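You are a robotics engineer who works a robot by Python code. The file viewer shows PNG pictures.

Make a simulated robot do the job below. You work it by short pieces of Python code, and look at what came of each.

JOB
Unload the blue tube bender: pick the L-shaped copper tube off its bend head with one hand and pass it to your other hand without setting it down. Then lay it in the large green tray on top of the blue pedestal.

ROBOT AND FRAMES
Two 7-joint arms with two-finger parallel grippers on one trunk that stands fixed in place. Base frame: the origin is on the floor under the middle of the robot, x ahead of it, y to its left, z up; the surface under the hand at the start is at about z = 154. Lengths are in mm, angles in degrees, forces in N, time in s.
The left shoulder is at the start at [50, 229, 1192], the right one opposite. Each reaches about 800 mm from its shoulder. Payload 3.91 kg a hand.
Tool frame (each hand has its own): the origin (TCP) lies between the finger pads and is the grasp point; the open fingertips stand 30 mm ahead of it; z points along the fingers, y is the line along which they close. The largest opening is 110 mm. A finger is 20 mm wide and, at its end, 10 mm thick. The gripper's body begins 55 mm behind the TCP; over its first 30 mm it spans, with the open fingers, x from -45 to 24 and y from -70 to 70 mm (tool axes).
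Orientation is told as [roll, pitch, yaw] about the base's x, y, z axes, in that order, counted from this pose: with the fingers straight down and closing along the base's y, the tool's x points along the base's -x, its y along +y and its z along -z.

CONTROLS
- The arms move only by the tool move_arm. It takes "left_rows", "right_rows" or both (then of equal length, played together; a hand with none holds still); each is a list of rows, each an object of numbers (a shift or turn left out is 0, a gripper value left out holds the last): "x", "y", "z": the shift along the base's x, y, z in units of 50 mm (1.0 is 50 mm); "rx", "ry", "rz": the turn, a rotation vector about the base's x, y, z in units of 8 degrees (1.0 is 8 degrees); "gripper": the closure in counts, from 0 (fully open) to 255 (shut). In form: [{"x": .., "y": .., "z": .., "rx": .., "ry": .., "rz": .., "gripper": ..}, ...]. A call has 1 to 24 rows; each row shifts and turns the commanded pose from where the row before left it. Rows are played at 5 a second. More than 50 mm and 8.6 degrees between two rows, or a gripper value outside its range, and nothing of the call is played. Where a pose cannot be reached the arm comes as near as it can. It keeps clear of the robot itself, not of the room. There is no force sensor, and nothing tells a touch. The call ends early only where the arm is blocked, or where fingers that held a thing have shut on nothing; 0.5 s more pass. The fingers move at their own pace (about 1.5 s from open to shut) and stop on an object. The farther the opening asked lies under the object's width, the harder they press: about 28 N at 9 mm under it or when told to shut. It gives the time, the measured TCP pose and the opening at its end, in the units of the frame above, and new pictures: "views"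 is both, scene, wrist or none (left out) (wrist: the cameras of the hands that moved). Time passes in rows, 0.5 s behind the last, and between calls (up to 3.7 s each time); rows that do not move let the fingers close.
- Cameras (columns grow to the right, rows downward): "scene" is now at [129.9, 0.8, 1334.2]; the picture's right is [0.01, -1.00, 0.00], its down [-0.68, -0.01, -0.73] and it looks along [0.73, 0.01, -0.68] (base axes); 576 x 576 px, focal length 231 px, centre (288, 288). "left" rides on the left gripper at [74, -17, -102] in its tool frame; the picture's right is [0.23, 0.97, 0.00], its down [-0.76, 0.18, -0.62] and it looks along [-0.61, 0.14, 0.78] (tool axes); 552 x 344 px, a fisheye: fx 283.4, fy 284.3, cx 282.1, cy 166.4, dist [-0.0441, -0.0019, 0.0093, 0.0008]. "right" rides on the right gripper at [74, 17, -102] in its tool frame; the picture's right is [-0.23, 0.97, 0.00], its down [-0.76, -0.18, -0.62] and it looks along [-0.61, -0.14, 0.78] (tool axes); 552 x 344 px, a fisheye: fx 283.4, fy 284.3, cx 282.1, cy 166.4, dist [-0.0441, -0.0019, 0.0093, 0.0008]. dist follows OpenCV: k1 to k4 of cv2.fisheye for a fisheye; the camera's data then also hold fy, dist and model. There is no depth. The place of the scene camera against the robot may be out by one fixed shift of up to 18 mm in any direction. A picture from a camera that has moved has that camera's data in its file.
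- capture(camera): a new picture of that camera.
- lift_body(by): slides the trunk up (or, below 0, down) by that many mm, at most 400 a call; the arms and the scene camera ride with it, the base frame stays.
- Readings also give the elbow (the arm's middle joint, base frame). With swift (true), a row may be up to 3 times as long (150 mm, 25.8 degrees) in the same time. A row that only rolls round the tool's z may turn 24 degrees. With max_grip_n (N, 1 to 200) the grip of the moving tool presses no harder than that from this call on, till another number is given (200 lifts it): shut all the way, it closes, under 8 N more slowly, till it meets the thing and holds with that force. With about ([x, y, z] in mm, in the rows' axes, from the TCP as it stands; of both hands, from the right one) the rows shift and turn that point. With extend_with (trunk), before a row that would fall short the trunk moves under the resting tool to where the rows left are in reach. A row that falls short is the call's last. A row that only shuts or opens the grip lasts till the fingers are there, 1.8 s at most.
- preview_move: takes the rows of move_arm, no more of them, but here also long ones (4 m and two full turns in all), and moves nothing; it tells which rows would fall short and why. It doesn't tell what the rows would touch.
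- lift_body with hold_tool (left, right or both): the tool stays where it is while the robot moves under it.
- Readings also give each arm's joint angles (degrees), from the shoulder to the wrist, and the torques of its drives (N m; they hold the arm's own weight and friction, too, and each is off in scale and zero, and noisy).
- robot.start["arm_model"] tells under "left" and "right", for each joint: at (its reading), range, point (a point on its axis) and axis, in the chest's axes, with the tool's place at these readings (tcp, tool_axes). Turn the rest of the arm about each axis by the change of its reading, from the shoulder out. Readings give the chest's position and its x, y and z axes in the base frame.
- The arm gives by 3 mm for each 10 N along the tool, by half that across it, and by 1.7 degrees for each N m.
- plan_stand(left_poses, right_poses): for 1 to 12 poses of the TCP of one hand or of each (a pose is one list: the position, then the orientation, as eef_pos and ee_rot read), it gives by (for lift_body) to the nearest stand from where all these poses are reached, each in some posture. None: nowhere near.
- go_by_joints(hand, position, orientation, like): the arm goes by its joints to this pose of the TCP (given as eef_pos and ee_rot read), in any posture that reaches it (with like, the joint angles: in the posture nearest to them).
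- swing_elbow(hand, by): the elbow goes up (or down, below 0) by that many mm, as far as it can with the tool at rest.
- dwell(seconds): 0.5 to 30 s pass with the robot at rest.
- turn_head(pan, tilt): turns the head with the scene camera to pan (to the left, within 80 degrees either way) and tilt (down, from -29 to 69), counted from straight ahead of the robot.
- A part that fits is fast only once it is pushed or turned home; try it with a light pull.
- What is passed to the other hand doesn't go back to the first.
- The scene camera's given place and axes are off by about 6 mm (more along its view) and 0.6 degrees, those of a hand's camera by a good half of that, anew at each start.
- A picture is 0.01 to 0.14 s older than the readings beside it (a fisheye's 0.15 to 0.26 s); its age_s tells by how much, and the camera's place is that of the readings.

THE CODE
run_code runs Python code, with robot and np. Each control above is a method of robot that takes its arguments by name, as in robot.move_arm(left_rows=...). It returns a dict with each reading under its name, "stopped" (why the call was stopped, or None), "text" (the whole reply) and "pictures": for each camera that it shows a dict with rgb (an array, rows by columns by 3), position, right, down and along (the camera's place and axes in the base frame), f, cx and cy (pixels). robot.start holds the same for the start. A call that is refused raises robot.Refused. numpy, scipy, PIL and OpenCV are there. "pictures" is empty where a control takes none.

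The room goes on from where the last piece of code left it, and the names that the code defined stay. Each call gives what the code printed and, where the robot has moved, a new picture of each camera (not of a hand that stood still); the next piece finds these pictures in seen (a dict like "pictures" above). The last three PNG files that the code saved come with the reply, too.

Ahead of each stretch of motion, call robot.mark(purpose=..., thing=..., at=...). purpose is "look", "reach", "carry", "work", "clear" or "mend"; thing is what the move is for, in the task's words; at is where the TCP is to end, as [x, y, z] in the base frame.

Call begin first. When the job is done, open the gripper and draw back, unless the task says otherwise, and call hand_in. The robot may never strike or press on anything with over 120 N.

Request:
begin()

```text
The code runs in /workdir/runs/start0.
time_s: 0.0
left_eef_pos: [462.1, 76.9, 1192.1]
left_ee_rot: [0.0, -0.1, 0.1]
left_gripper_width: 110.0
left_joint angles: [123.5, 22.2, -102.5, 84.6, -59.5, 94.0, -119.9]
left_joint torques: [12.02, 0.23, 4.56, -3.75, 0.17, -0.03, -0.08]
left_elbow: [299.1, 326.3, 1350.4]
right_eef_pos: [422.0, -230.0, 1160.3]
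right_ee_rot: [0.0, 0.0, -0.1]
right_gripper_width: 110.1
right_joint angles: [95.6, 49.2, -67.5, 104.8, -78.8, 114.7, -121.1]
right_joint torques: [11.76, -0.32, 5.02, -0.9, -0.17, 0.13, -0.01]
right_elbow: [263.5, -453.4, 1221.0]
trunk travel left (down, up): [-412.0, 91.0]
chest position: [-0.1, -0.4, 1192.1]
chest axes: [[1.0, 0.0, 0.0], [0.0, 1.0, 0.0], [0.0, 0.0, 1.0]]
head pan, tilt: [0.5, 42.8]
at 0 s; pictures: scene, right, left
```

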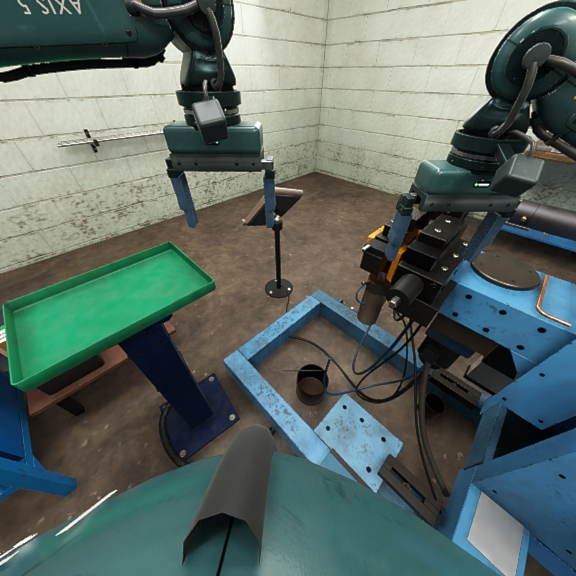

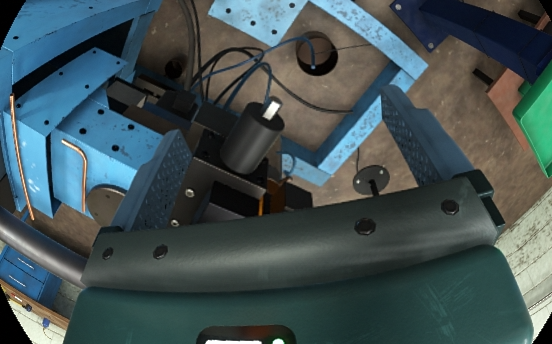

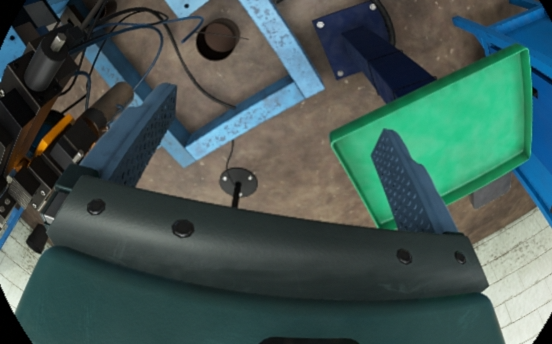

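```python
from PIL import Image
import json
S=robot.start
print(S.keys())
for k,v in S['pictures'].items():
    print(k,{a:(b if a!='rgb' else b.shape) for a,b in v.items()})
print(S['arm_model'])
def save(p,name,box=None,s=2):
    im=Image.fromarray(np.asarray(p['rgb']).astype(np.uint8))
    if box: im=im.crop(box)
    im=im.resize((int(im.width*s),int(im.height*s)),Image.LANCZOS)
    im.save(name)
save(S['pictures']['scene'],'s0.png',s=2)
save(S['pictures']['right'],'r0.png',s=2.5)
save(S['pictures']['left'],'l0.png',s=2.5)
```

```text
dict_keys(['stopped', 'text', 'time_s', 'left_eef_pos', 'left_ee_rot', 'left_gripper_width', 'left_joint angles', 'left_joint torques', 'left_elbow', 'right_eef_pos', 'right_ee_rot', 'right_gripper_width', 'right_joint angles', 'right_joint torques', 'right_elbow', 'trunk travel left (down, up)', 'chest position', 'chest axes', 'head pan, tilt', 'pictures', 'arm_model'])
scene {'position': array([1.2990e+02, 8.0000e-01, 1.3342e+03]), 'right': array([ 0.0082, -1.    ,  0.    ]), 'down': array([-0.6788, -0.0055, -0.7343]), 'along': array([ 0.7343,  0.006 , -0.6788]), 'f': 231.1, 'cx': 288.0, 'cy': 288.0, 'age_s': 0.046, 'rgb': (576, 576, 3)}
right {'position': array([ 351. , -211.2, 1261.6]), 'right': array([ 2.293e-01,  9.733e-01, -7.000e-04]), 'down': array([ 0.761 , -0.1788,  0.6237]), 'along': array([ 0.6069, -0.1436, -0.7817]), 'f': 283.4, 'cx': 282.1, 'cy': 166.4, 'fy': 284.3, 'dist': array([-0.0441, -0.0019,  0.0093,  0.0008]), 'model': 'fisheye', 'age_s': 0.222, 'rgb': (344, 552, 3)}
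left {'position': array([ 388.2,   61.2, 1294.1]), 'right': array([-0.2286,  0.9735, -0.001 ]), 'down': array([0.7603, 0.1793, 0.6243]), 'along': array([ 0.608 ,  0.142 , -0.7812]), 'f': 283.4, 'cx': 282.1, 'cy': 166.4, 'fy': 284.3, 'dist': array([-0.0441, -0.0019,  0.0093,  0.0008]), 'model': 'fisheye', 'age_s': 0.182, 'rgb': (344, 552, 3)}
{'left': {'at': [123.52, 22.23, -102.55, 84.64, -59.49, 93.99, -119.86], 'range': [[-66.0, 170.0], [-23.0, 147.0], [-147.0, 147.0], [2.0, 144.0], [-164.0, 164.0], [-115.0, 115.0], [-172.0, 172.0]], 'point': [[50.0, 164.6, 0.0], [50.0, 229.0, 0.0], [121.8, 264.2, 47.5], [297.8, 328.2, 158.9], [360.2, 254.4, 175.8], [461.7, 78.1, 190.2], [461.8, 78.1, 135.2]], 'axis': [[0.0, -1.0, 0.0], [-0.5523, 0.0, 0.8337], [-0.7717, -0.3783, -0.5112], [0.4706, 0.2011, -0.8591], [-0.498, 0.8643, -0.0705], [0.8665, 0.4992, 0.0006], [-0.0009, 0.0004, 1.0]], 'slides': [False, False, False, False, False, False, False], 'tcp': [461.9, 78.0, 0.2], 'tool_axes': [[-1.0, -0.0017, -0.0009], [-0.0017, 1.0, -0.0004], [0.0009, -0.0004, -1.0]]}, 'right': {'at': [95.62, 49.18, -67.51, 104.76, -78.79, 114.68, -121.14], 'range': [[-66.0, 170.0], [-23.0, 147.0], [-147.0, 147.0], [2.0, 144.0], [-164.0, 164.0], [-115.0, 115.0], [-172.0, 172.0]], 'point': [[50.0, -164.6, 0.0], [50.0, -229.0, 0.0], [110.5, -299.4, 6.0], [264.8, -451.5, 28.8], [326.0, -388.5, 72.5], [422.0, -230.0, 157.8], [422.1, -230.0, 102.8]], 'axis': [[0.0, -1.0, 0.0], [0.098, 0.0, -0.9952], [0.6505, -0.7568, 0.0641], [-0.3786, -0.25, 0.8911], [0.471, 0.7768, 0.418], [-0.8552, 0.5184, 0.0002], [0.0001, 0.0005, -1.0]], 'slides': [False, False, False, False, False, False, False], 'tcp': [422.1, -229.9, -32.2], 'tool_axes': [[-1.0, 0.0014, -0.0001], [0.0014, 1.0, 0.0005], [0.0001, 0.0005, -1.0]]}}
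at 0 s; pictures: s0.png, r0.png, l0.png
```

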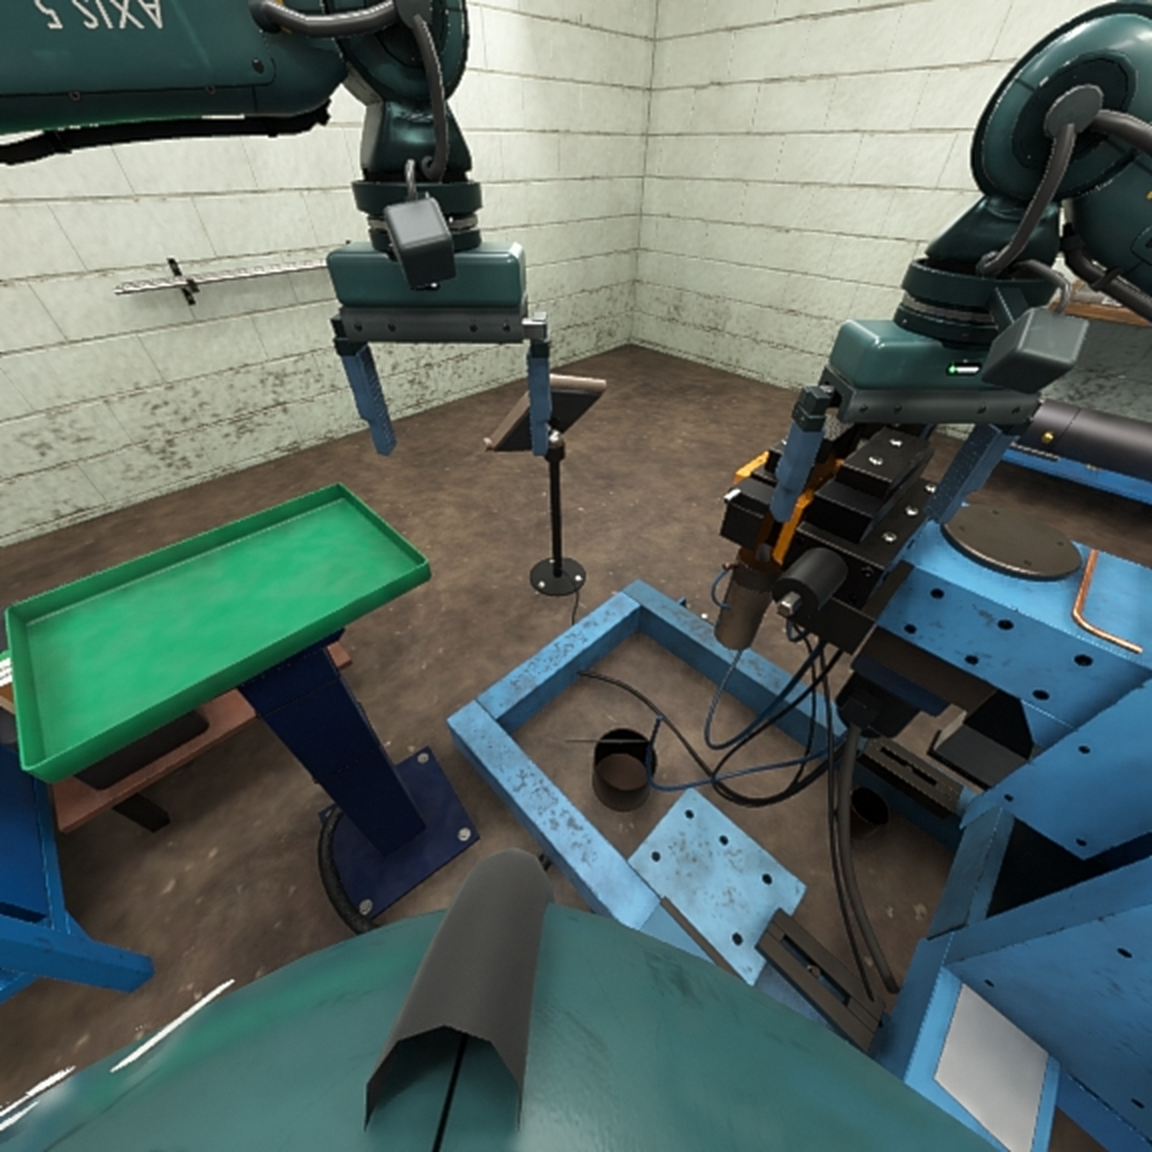

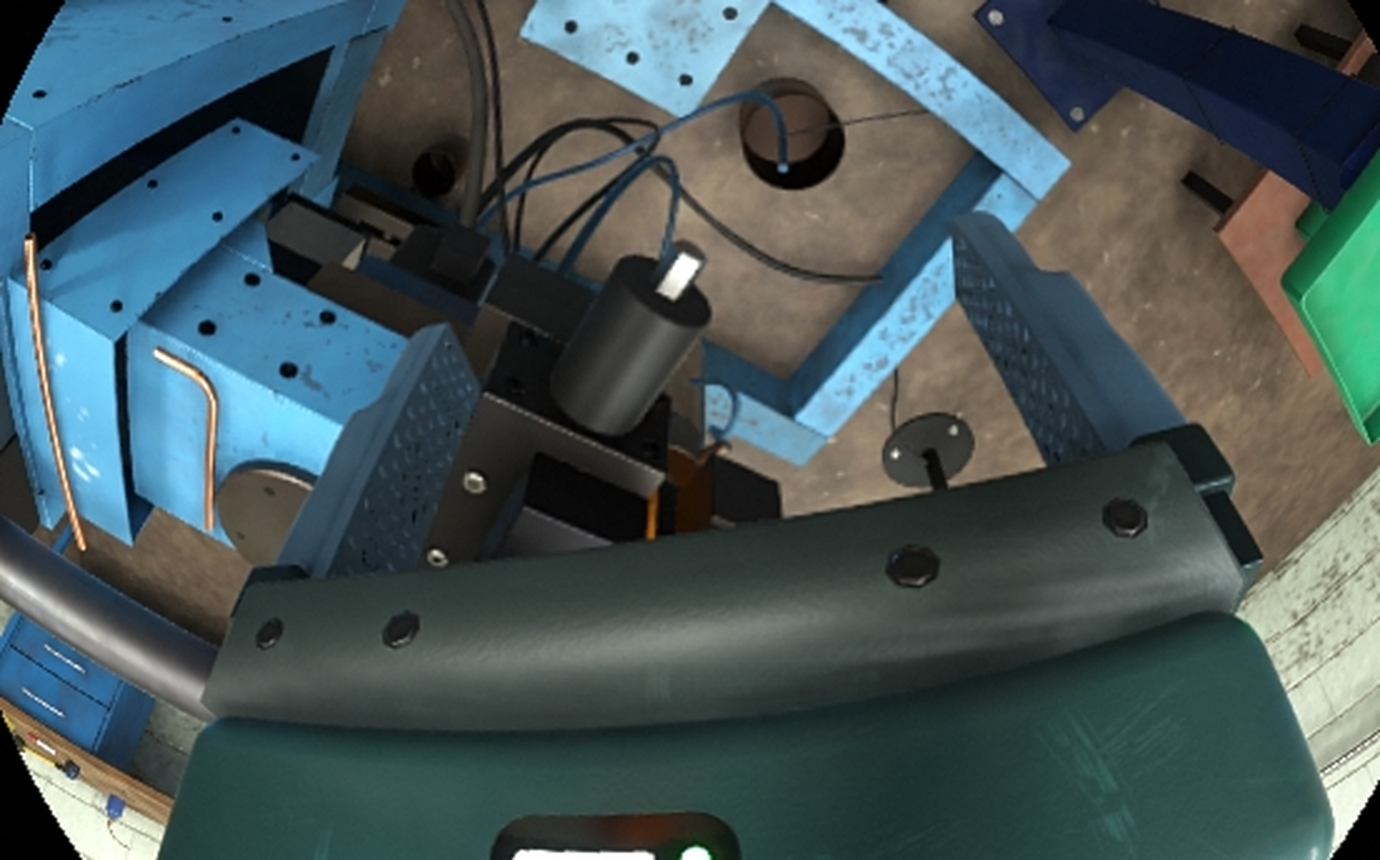

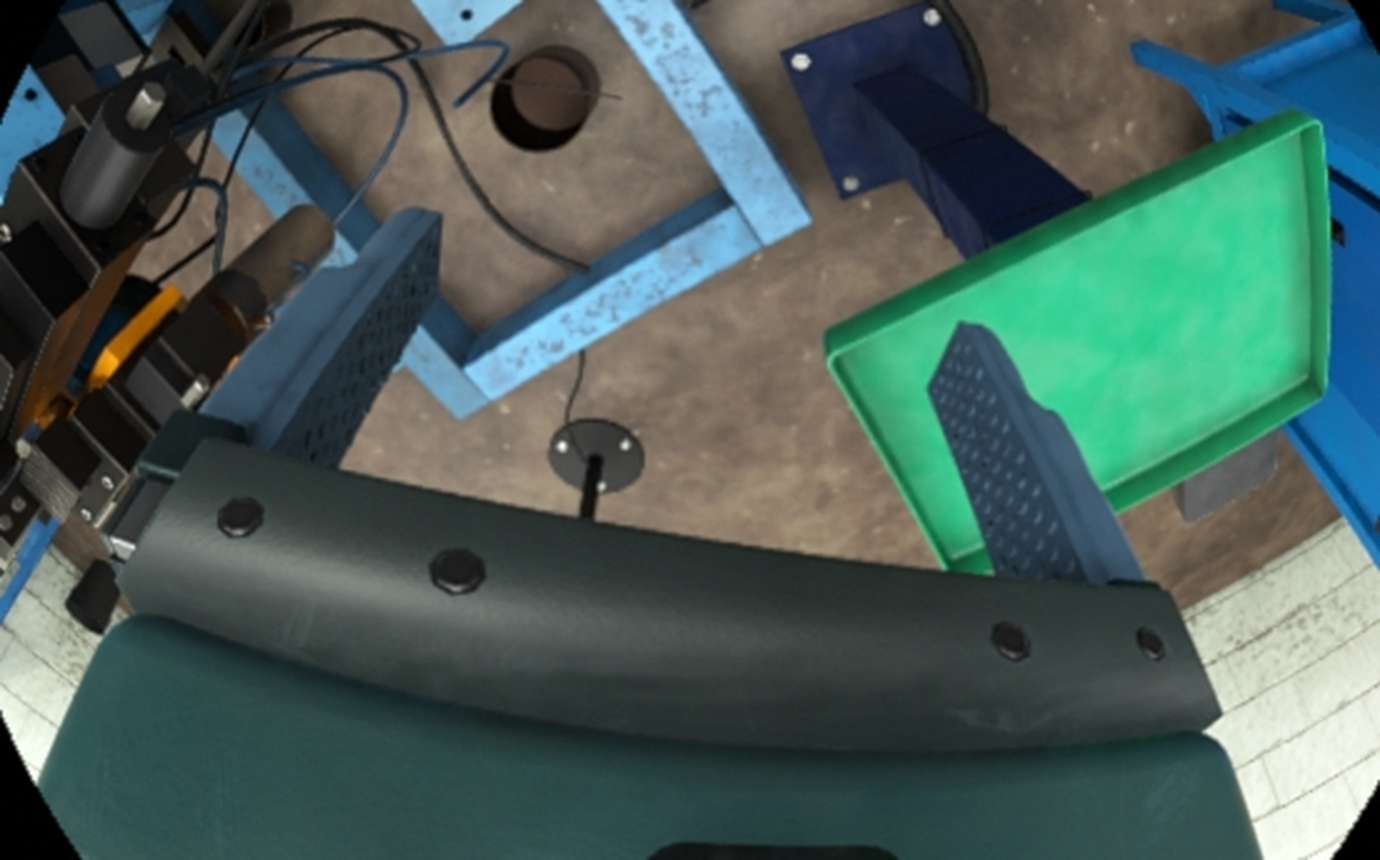

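```python
import cv2
from scipy.spatial.transform import Rotation as Rot
def ray(p,u,v):
    if p.get('model')=='fisheye':
        K=np.array([[p['f'],0,p['cx']],[0,p['fy'],p['cy']],[0,0,1.]])
        xd=(u-p['cx'])/p['f']; yd=(v-p['cy'])/p['fy']
        rd=np.hypot(xd,yd); th=rd; k=p['dist']
        for i in range(30):
            f=th*(1+k[0]*th**2+k[1]*th**4+k[2]*th**6+k[3]*th**8)-rd
            df=1+3*k[0]*th**2+5*k[1]*th**4+7*k[2]*th**6+9*k[3]*th**8
            th-=f/df
        d=np.array([np.sin(th)*xd/max(rd,1e-9),np.sin(th)*yd/max(rd,1e-9),np.cos(th)])
    else:
        d=np.array([(u-p['cx'])/p['f'],(v-p['cy'])/p['f'],1.])
    w=d[0]*np.array(p['right'])+d[1]*np.array(p['down'])+d[2]*np.array(p['along'])
    return np.array(p['position'],float),w/np.linalg.norm(w)
def proj(p,X):
    d=np.array(X,float)-np.array(p['position'])
    x,y,z=d@p['right'],d@p['down'],d@p['along']
    if p.get('model')=='fisheye':
        r=np.hypot(x,y); th=np.arctan2(r,z); k=p['dist']
        rd=th*(1+k[0]*th**2+k[1]*th**4+k[2]*th**6+k[3]*th**8)
        return np.array([p['cx']+p['f']*rd*x/r,p['cy']+p['fy']*rd*y/r])
    return np.array([p['cx']+p['f']*x/z,p['cy']+p['f']*y/z])
def tri(obs):
    A=np.zeros((3,3));b=np.zeros(3);rs=[]
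    for p,u,v in obs:
        o,d=ray(p,u,v); M=np.eye(3)-np.outer(d,d); A+=M; b+=M@o; rs.append((o,d))
    X=np.linalg.solve(A,b)
    return X,[round(float(np.linalg.norm(np.cross(X-o,d))),1) for o,d in rs]
def onz(p,u,v,z):
    o,d=ray(p,u,v); return o+d*(z-o[2])/d[2]
np.set_printoptions(precision=1,suppress=True)
P0=S['pictures']
print(tri([(P0['scene'],1141/2,650/2),(P0['right'],156/2.5,354/2.5)]))
print(tri([(P0['scene'],1094/2,551/2),(P0['right'],210/2.5,530/2.5)]))
robot.mark(purpose="look",thing="L-shaped copper tube",at=list(S['right_eef_pos']))
r=robot.turn_head(pan=-52,tilt=35)
print(r['text'])
H1=r['pictures']['scene']
save(H1,'s1.png',s=2)
```

```text
(array([ 466.5, -653.5,  915.4]), [8.2, 8.2])
(array([ 636.5, -731.1,  923.4]), [8.1, 8.1])
time_s: 1.6
left_eef_pos: [462.1, 76.9, 1192.1]
left_ee_rot: [0.0, -0.1, 0.1]
left_gripper_width: 110.0
left_joint angles: [123.5, 22.2, -102.5, 84.6, -59.5, 94.0, -119.9]
left_joint torques: [12.71, 0.35, 4.81, -3.82, 0.16, 0.05, -0.04]
left_elbow: [299.1, 326.3, 1350.4]
right_eef_pos: [422.0, -230.0, 1160.3]
right_ee_rot: [0.0, 0.0, -0.1]
right_gripper_width: 110.1
right_joint angles: [95.6, 49.2, -67.5, 104.8, -78.8, 114.7, -121.1]
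right_joint torques: [11.73, -0.28, 4.98, -0.87, -0.18, 0.13, -0.02]
right_elbow: [263.5, -453.4, 1221.0]
trunk travel left (down, up): [-412.0, 91.0]
chest position: [-0.1, -0.4, 1192.1]
chest axes: [[1.0, 0.0, 0.0], [0.0, 1.0, 0.0], [0.0, 0.0, 1.0]]
head pan, tilt: [-52.1, 35.0]
at 2 s; pictures: scene, s1.png
```

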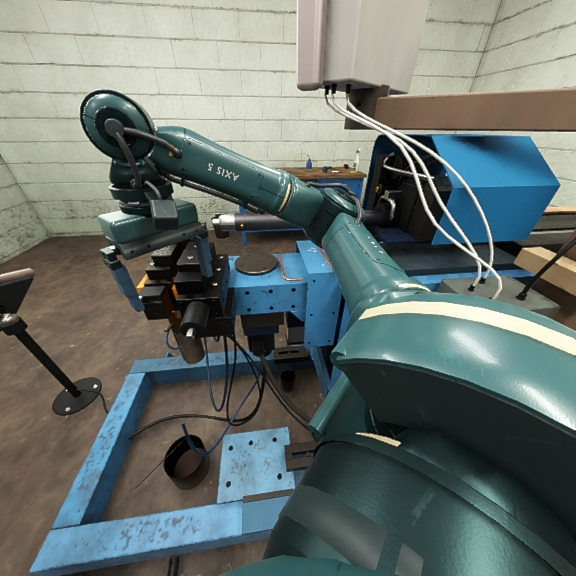

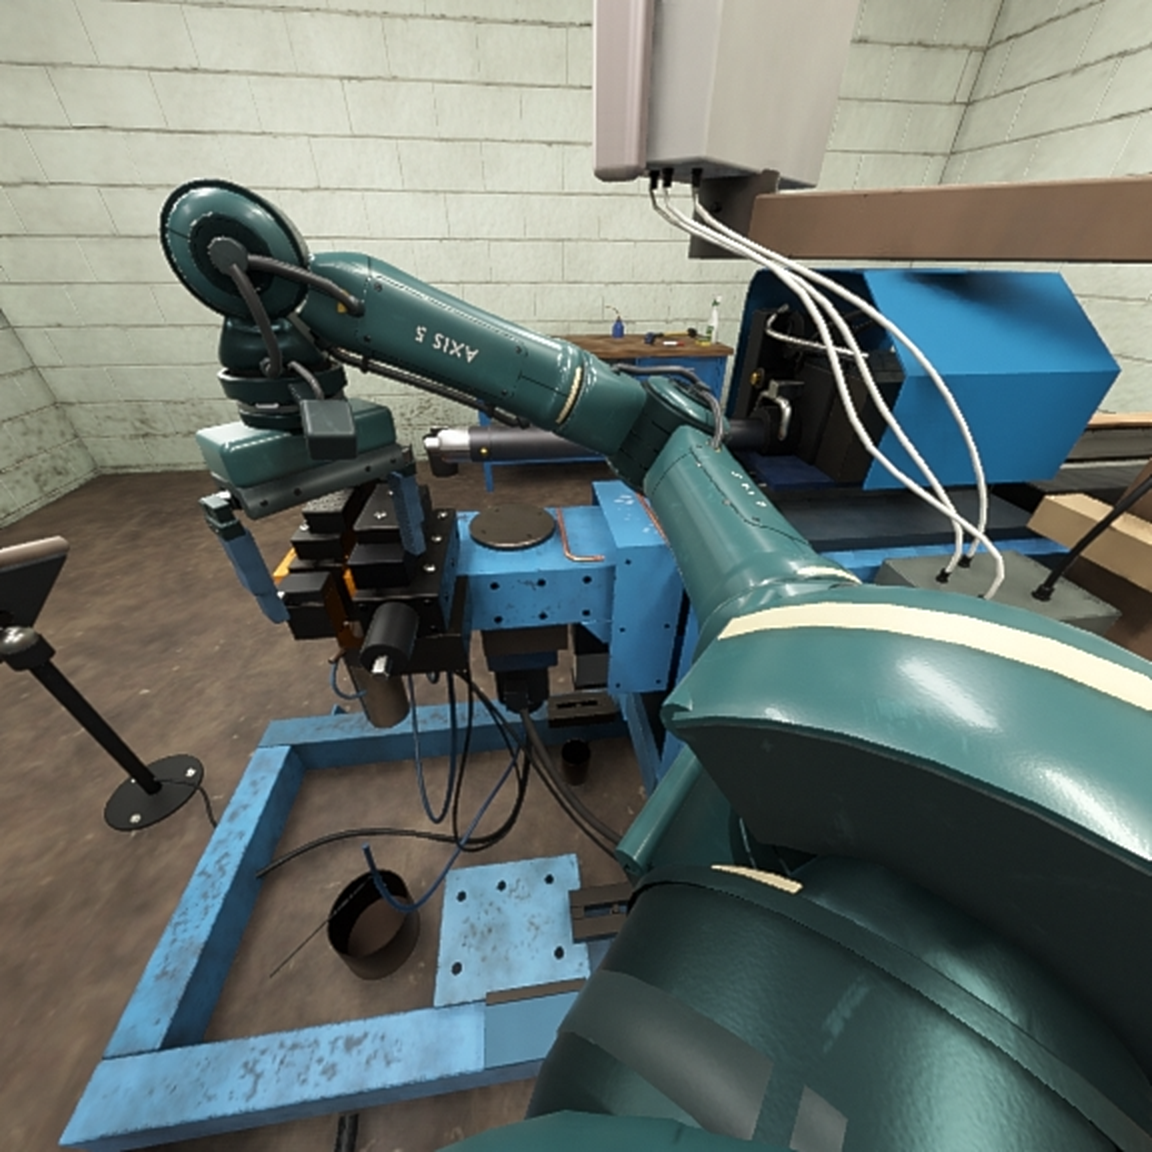

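```python
print({a:b for a,b in H1.items() if a!='rgb'})
def avg(cam,n=6):
    ps=[robot.capture(camera=cam)['pictures'][cam] for i in range(n)]
    p=dict(ps[0]); p['rgb']=np.mean([q['rgb'].astype(float) for q in ps],0)
    return p
H1a=avg('scene'); R0=avg('right')
save(H1a,'a.png',box=(220,210,350,320),s=8)
save(R0,'b.png',box=(0,80,150,250),s=6)
save(P0['scene'],'c.png',box=(456,230,576,350),s=8)
```

```text
{'position': array([  95.4,  -84.9, 1348.3]), 'right': array([-0.8, -0.6,  0. ]), 'down': array([-0.4,  0.5, -0.8]), 'along': array([ 0.5, -0.6, -0.6]), 'f': 231.1, 'cx': 288.0, 'cy': 288.0, 'age_s': 0.028}
at 2 s; pictures: a.png, b.png, c.png
```

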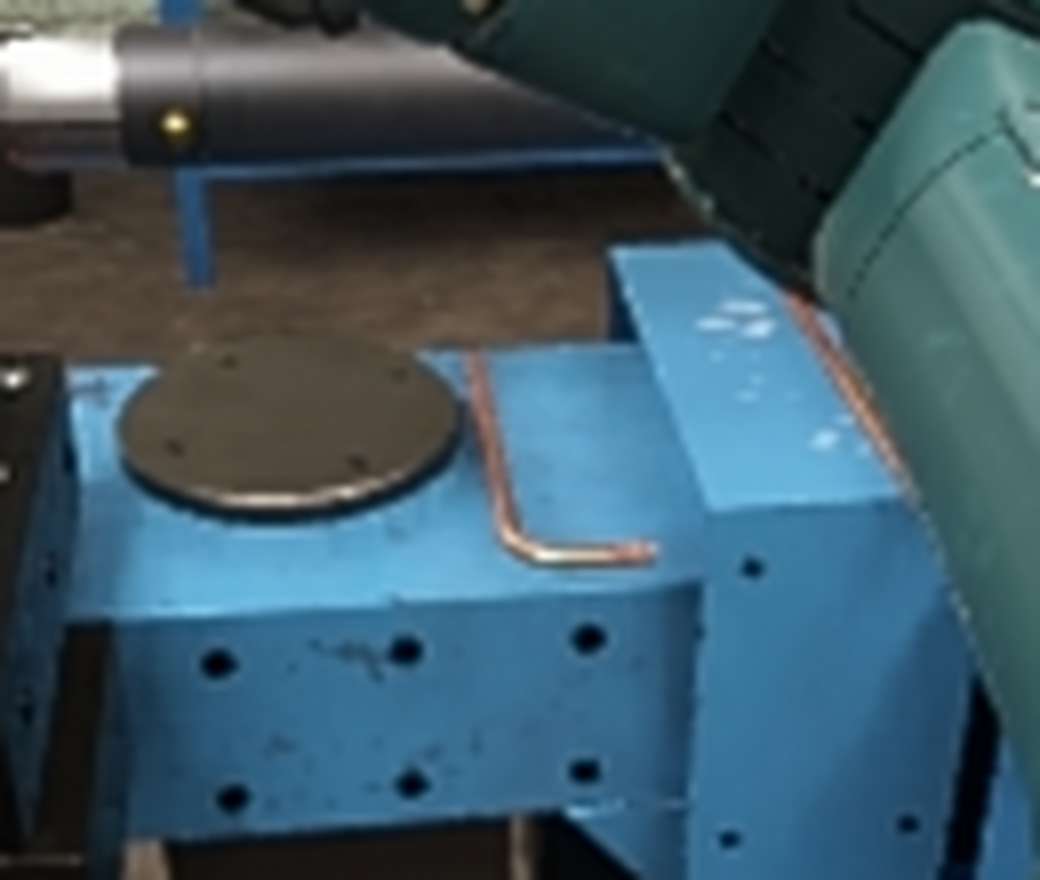

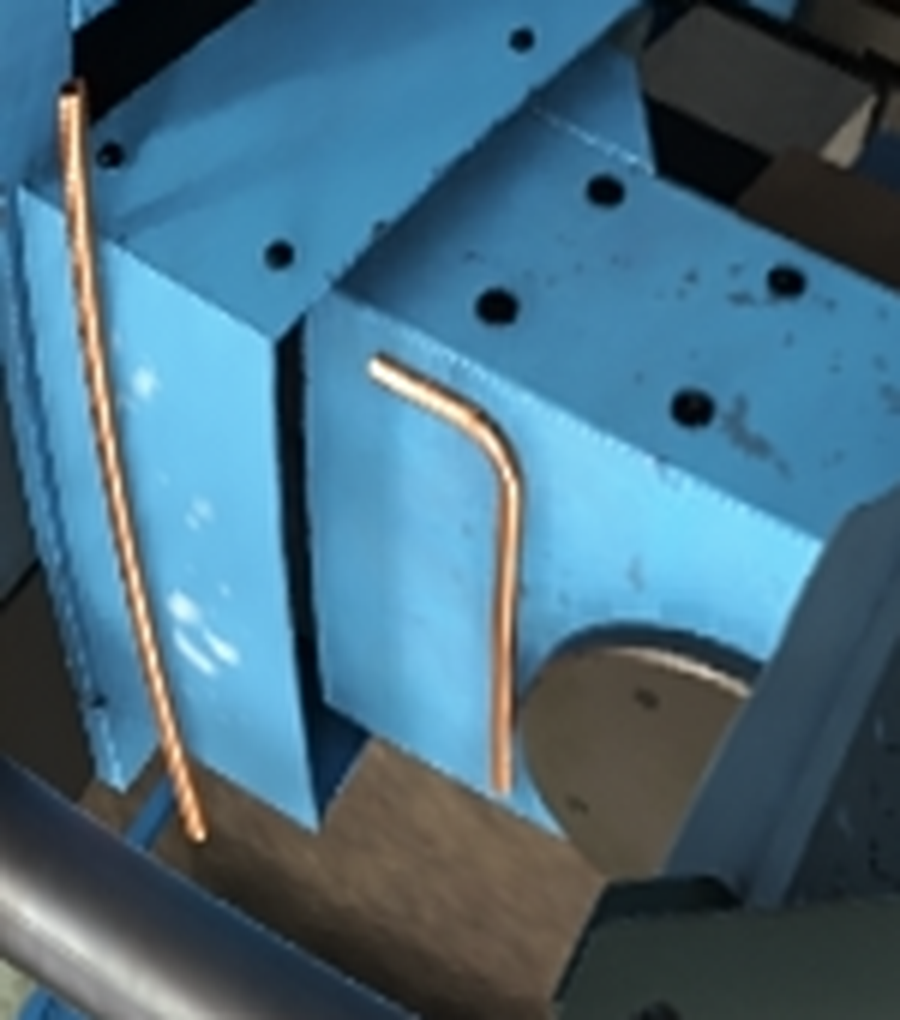

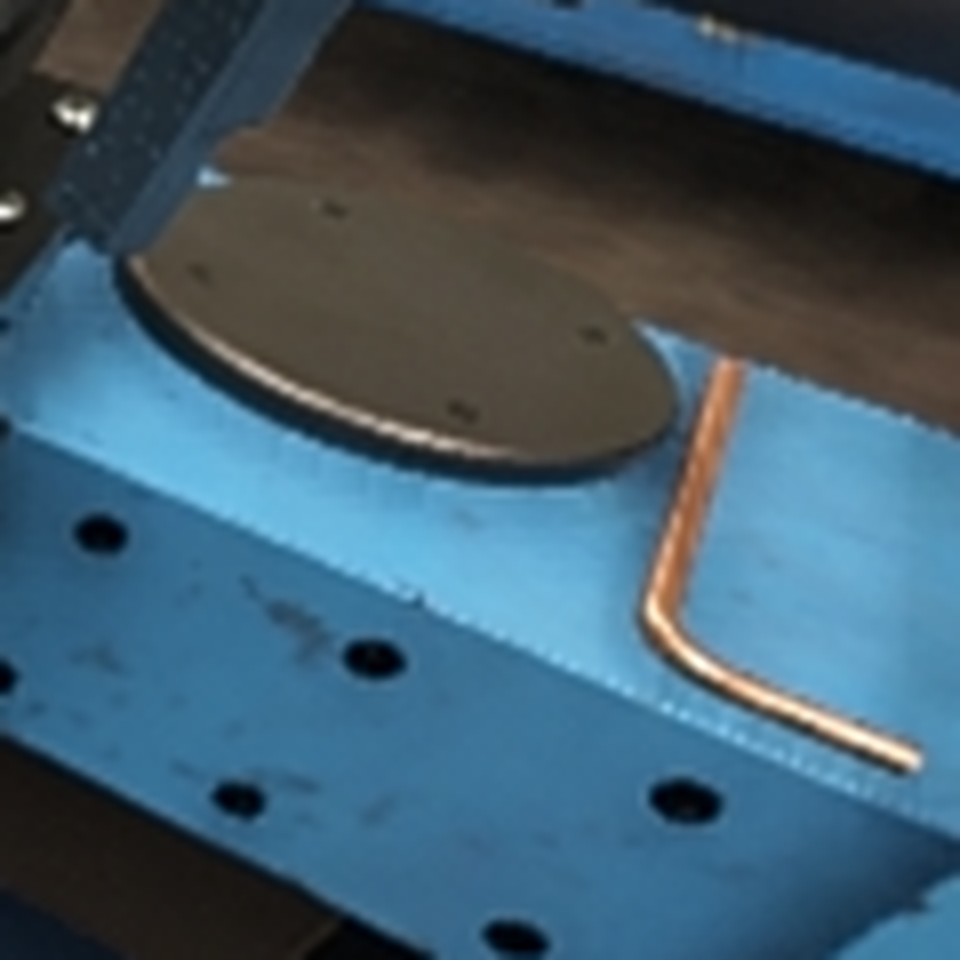

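```python
A=lambda x,y:(H1,220+x/8,210+y/8)
B=lambda x,y:(R0,x/6-.5,80+y/6-.5)
C=lambda x,y:(P0['scene'],456+x/8,230+y/8)
F={'short end':[A(657,552),B(372,365),C(918,762)],
'long end':[A(476,353),B(501,793),C(733,362)],
'hole1':[A(588,637),B(496,306),C(685,801)],
'hole2':[A(405,650),B(692,408),C(374,659)],
'hole1b':[A(584,771),B(605,190),C(516,938)],
'hole2b':[A(411,784),B(786,282),C(239,800)],
'disc h1':[A(358,463),B(647,698),C(462,410)],
'disc h2':[A(400,375),B(577,805),C(593,333)],
'block near corner':[A(708,512),B(273,342)],
'block far corner':[A(609,249),B(317,830)],
'block hole':[A(752,568),B(279,255)],
}
for k,o in F.items(): print(k,tri(o),tri(o[:2]))
# tray
sc=P0['scene'];L0=P0['left']
T={'c1':[(sc,429/2,563/2),(L0,826/2.5,338/2.5)],
'c2':[(sc,24/2,770/2),(L0,1320/2.5,120/2.5)],
'c3':[(sc,7/2,609/2),(L0,1326/2.5,398/2.5)]}
for k,o in T.items(): print(k,tri(o))
save(sc,'a.png',box=(0,220,240,420),s=5)
L0=avg('left')
save(L0,'b.png',box=(310,20,552,250),s=5)
```

```text
short end (array([ 457.1, -630.5,  930.1]), [3.3, 10.3, 7.5]) (array([ 453.1, -623.2,  940.5]), [6.4, 6.4])
long end (array([ 619.5, -705.2,  940.4]), [1.1, 8.7, 8.4]) (array([ 609.5, -693.5,  952.9]), [4.1, 4.1])
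hole1 (array([ 467.2, -598.1,  899.2]), [3.9, 10.9, 8.4]) (array([ 461.6, -588.8,  913. ]), [6.6, 6.6])
hole2 (array([ 523.1, -546.4,  896.8]), [4.6, 11.4, 8.2]) (array([ 513.2, -535.1,  914.2]), [7.0, 7.0])
hole1b (array([ 469. , -601. ,  824.1]), [5.0, 11.9, 8.2]) (array([ 462.8, -590.9,  840.7]), [7.7, 7.7])
hole2b (array([ 526.4, -551. ,  819.2]), [5.8, 12.4, 8.4]) (array([ 516., -539.,  840.]), [8.0, 8.0])
disc h1 (array([ 588.9, -590.1,  943.6]), [2.8, 10.3, 8.1]) (array([ 576. , -576.9,  959.4]), [5.8, 5.8])
disc h2 (array([ 621.9, -653.5,  949.9]), [1.6, 9.6, 8.3]) (array([ 609.6, -640.6,  963.8]), [5.0, 5.0])
block near corner (array([ 422.9, -611.8,  976.6]), [6.2, 6.2]) (array([ 422.9, -611.8,  976.6]), [6.2, 6.2])
block far corner (array([ 582.8, -761.7,  989.3]), [3.8, 3.8]) (array([ 582.8, -761.7,  989.3]), [3.8, 3.8])
block hole (array([ 407.3, -622.4,  951.2]), [6.2, 6.2]) (array([ 407.3, -622.4,  951.2]), [6.2, 6.2])
c1 (array([596.8, 194.6, 925.2]), [7.4, 7.4])
c2 (array([316.8, 506.9, 912.1]), [4.0, 4.0])
c3 (array([528.7, 730.6, 902.4]), [0.3, 0.3])
at 2 s; pictures: a.png, b.png
```

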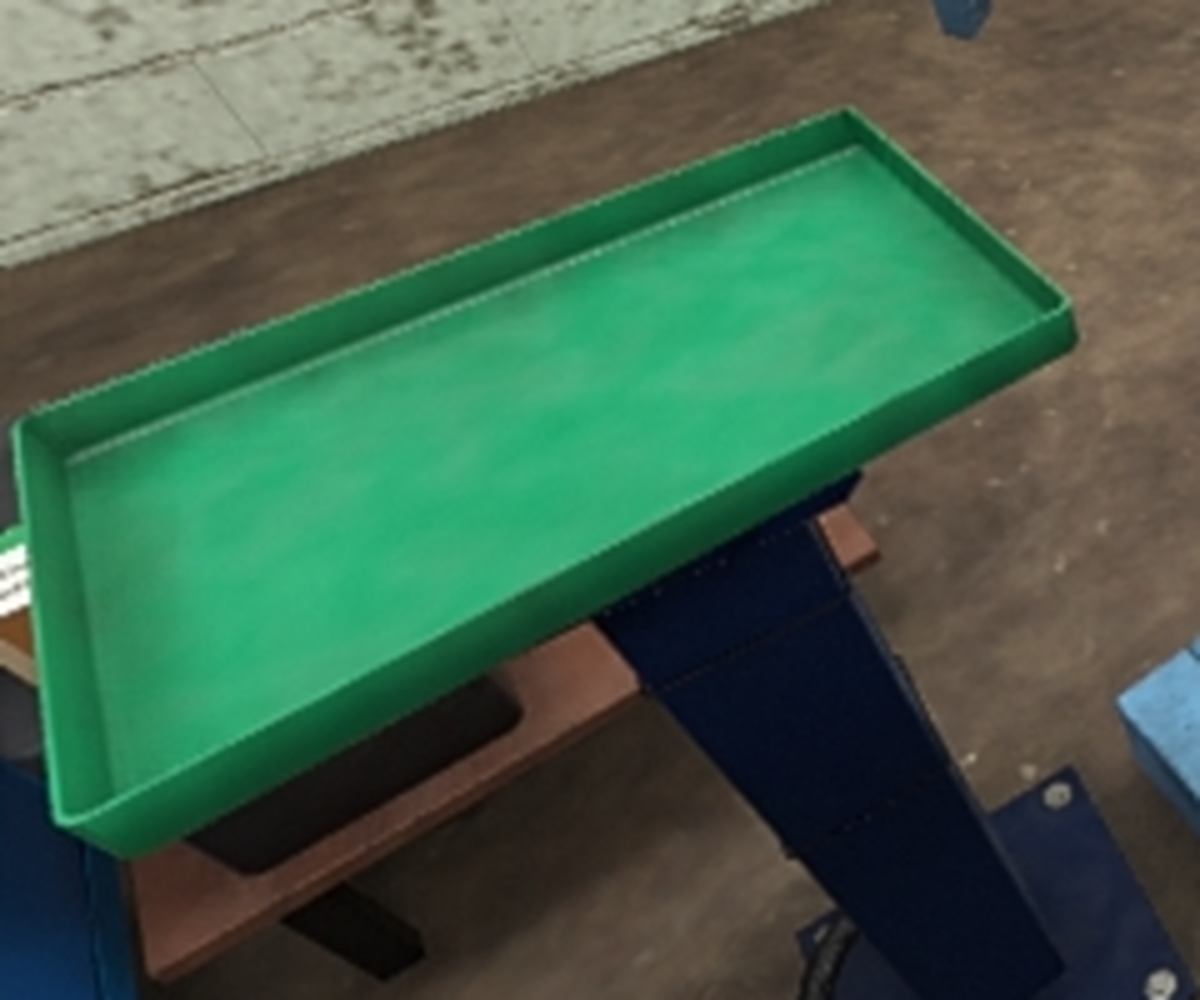

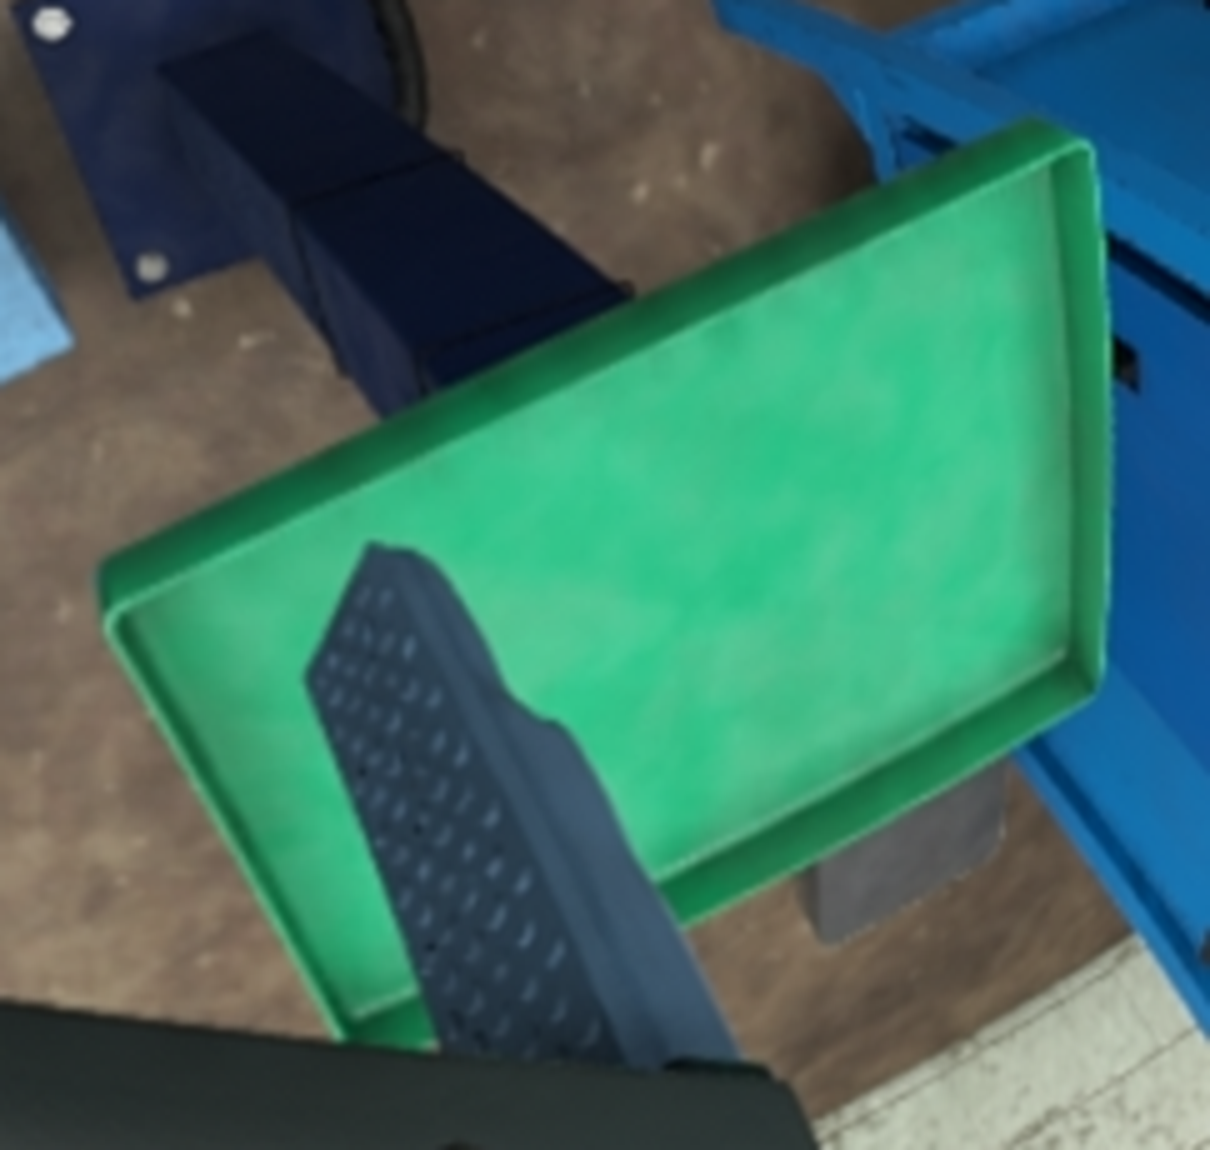

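```python
from PIL import ImageDraw
R00=np.diag([-1.,1,-1])
def Rtool(rpy): return Rot.from_euler('xyz',rpy,degrees=True).as_matrix()@R00
def rpy(R): return Rot.from_matrix(R@R00).as_euler('xyz',degrees=True)
def pose(r,h): return np.array(r[h+'_eef_pos'],float),Rtool(r[h+'_ee_rot'])
def over(p,name,lines=(),pts=(),box=None,s=3):
    im=Image.fromarray(np.clip(np.asarray(p['rgb']),0,255).astype(np.uint8))
    if box is None: box=(0,0,im.width,im.height)
    im=im.crop(box); im=im.resize((int(im.width*s),int(im.height*s)),Image.BICUBIC)
    d=ImageDraw.Draw(im); off=.5 if p.get('model')=='fisheye' else 0
    f=lambda X:tuple((proj(p,X)+off-np.array(box[:2]))*s)
    for L in lines:
        L=np.array(L,float); Q=[]
        for a,b in zip(L[:-1],L[1:]): Q+=[f(a+(b-a)*t) for t in np.linspace(0,1,8)]
        d.line(Q,fill=(255,0,0),width=1)
    for X in pts:
        u,v=f(X); d.ellipse([u-3,v-3,u+3,v+3],outline=(255,255,0))
    if name: im.save(name)
    return im
def fingers(r,h):
    t,R=pose(r,h); w=r[h+'_gripper_width']/2; out=[]
    for s in(-1,1):
        out.append([t+R@np.array(q) for q in[(10,s*w,-30),(10,s*w,30),(-10,s*w,30),(-10,s*w,-30)]])
        out.append([t+R@np.array(q) for q in[(10,s*w,30),(10,s*(w+10),30),(-10,s*(w+10),30),(-10,s*w,30)]])
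    return out
over(R0,'a.png',fingers(S,'right'),box=(90,60,510,260),s=3.5)
over(L0,'b.png',fingers(S,'left'),box=(60,60,480,260),s=3.5)
i1=over(sc,None,fingers(S,'left')+fingers(S,'right'),box=(150,150,530,280),s=4)
i2=over(H1a,None,fingers(S,'right'),box=(80,220,270,330),s=8)
im=Image.new('RGB',(1520,1400)); im.paste(i1,(0,0)); im.paste(i2,(0,520)); im.save('c.png')
```

```text
at 2 s; pictures: a.png, b.png, c.png
```

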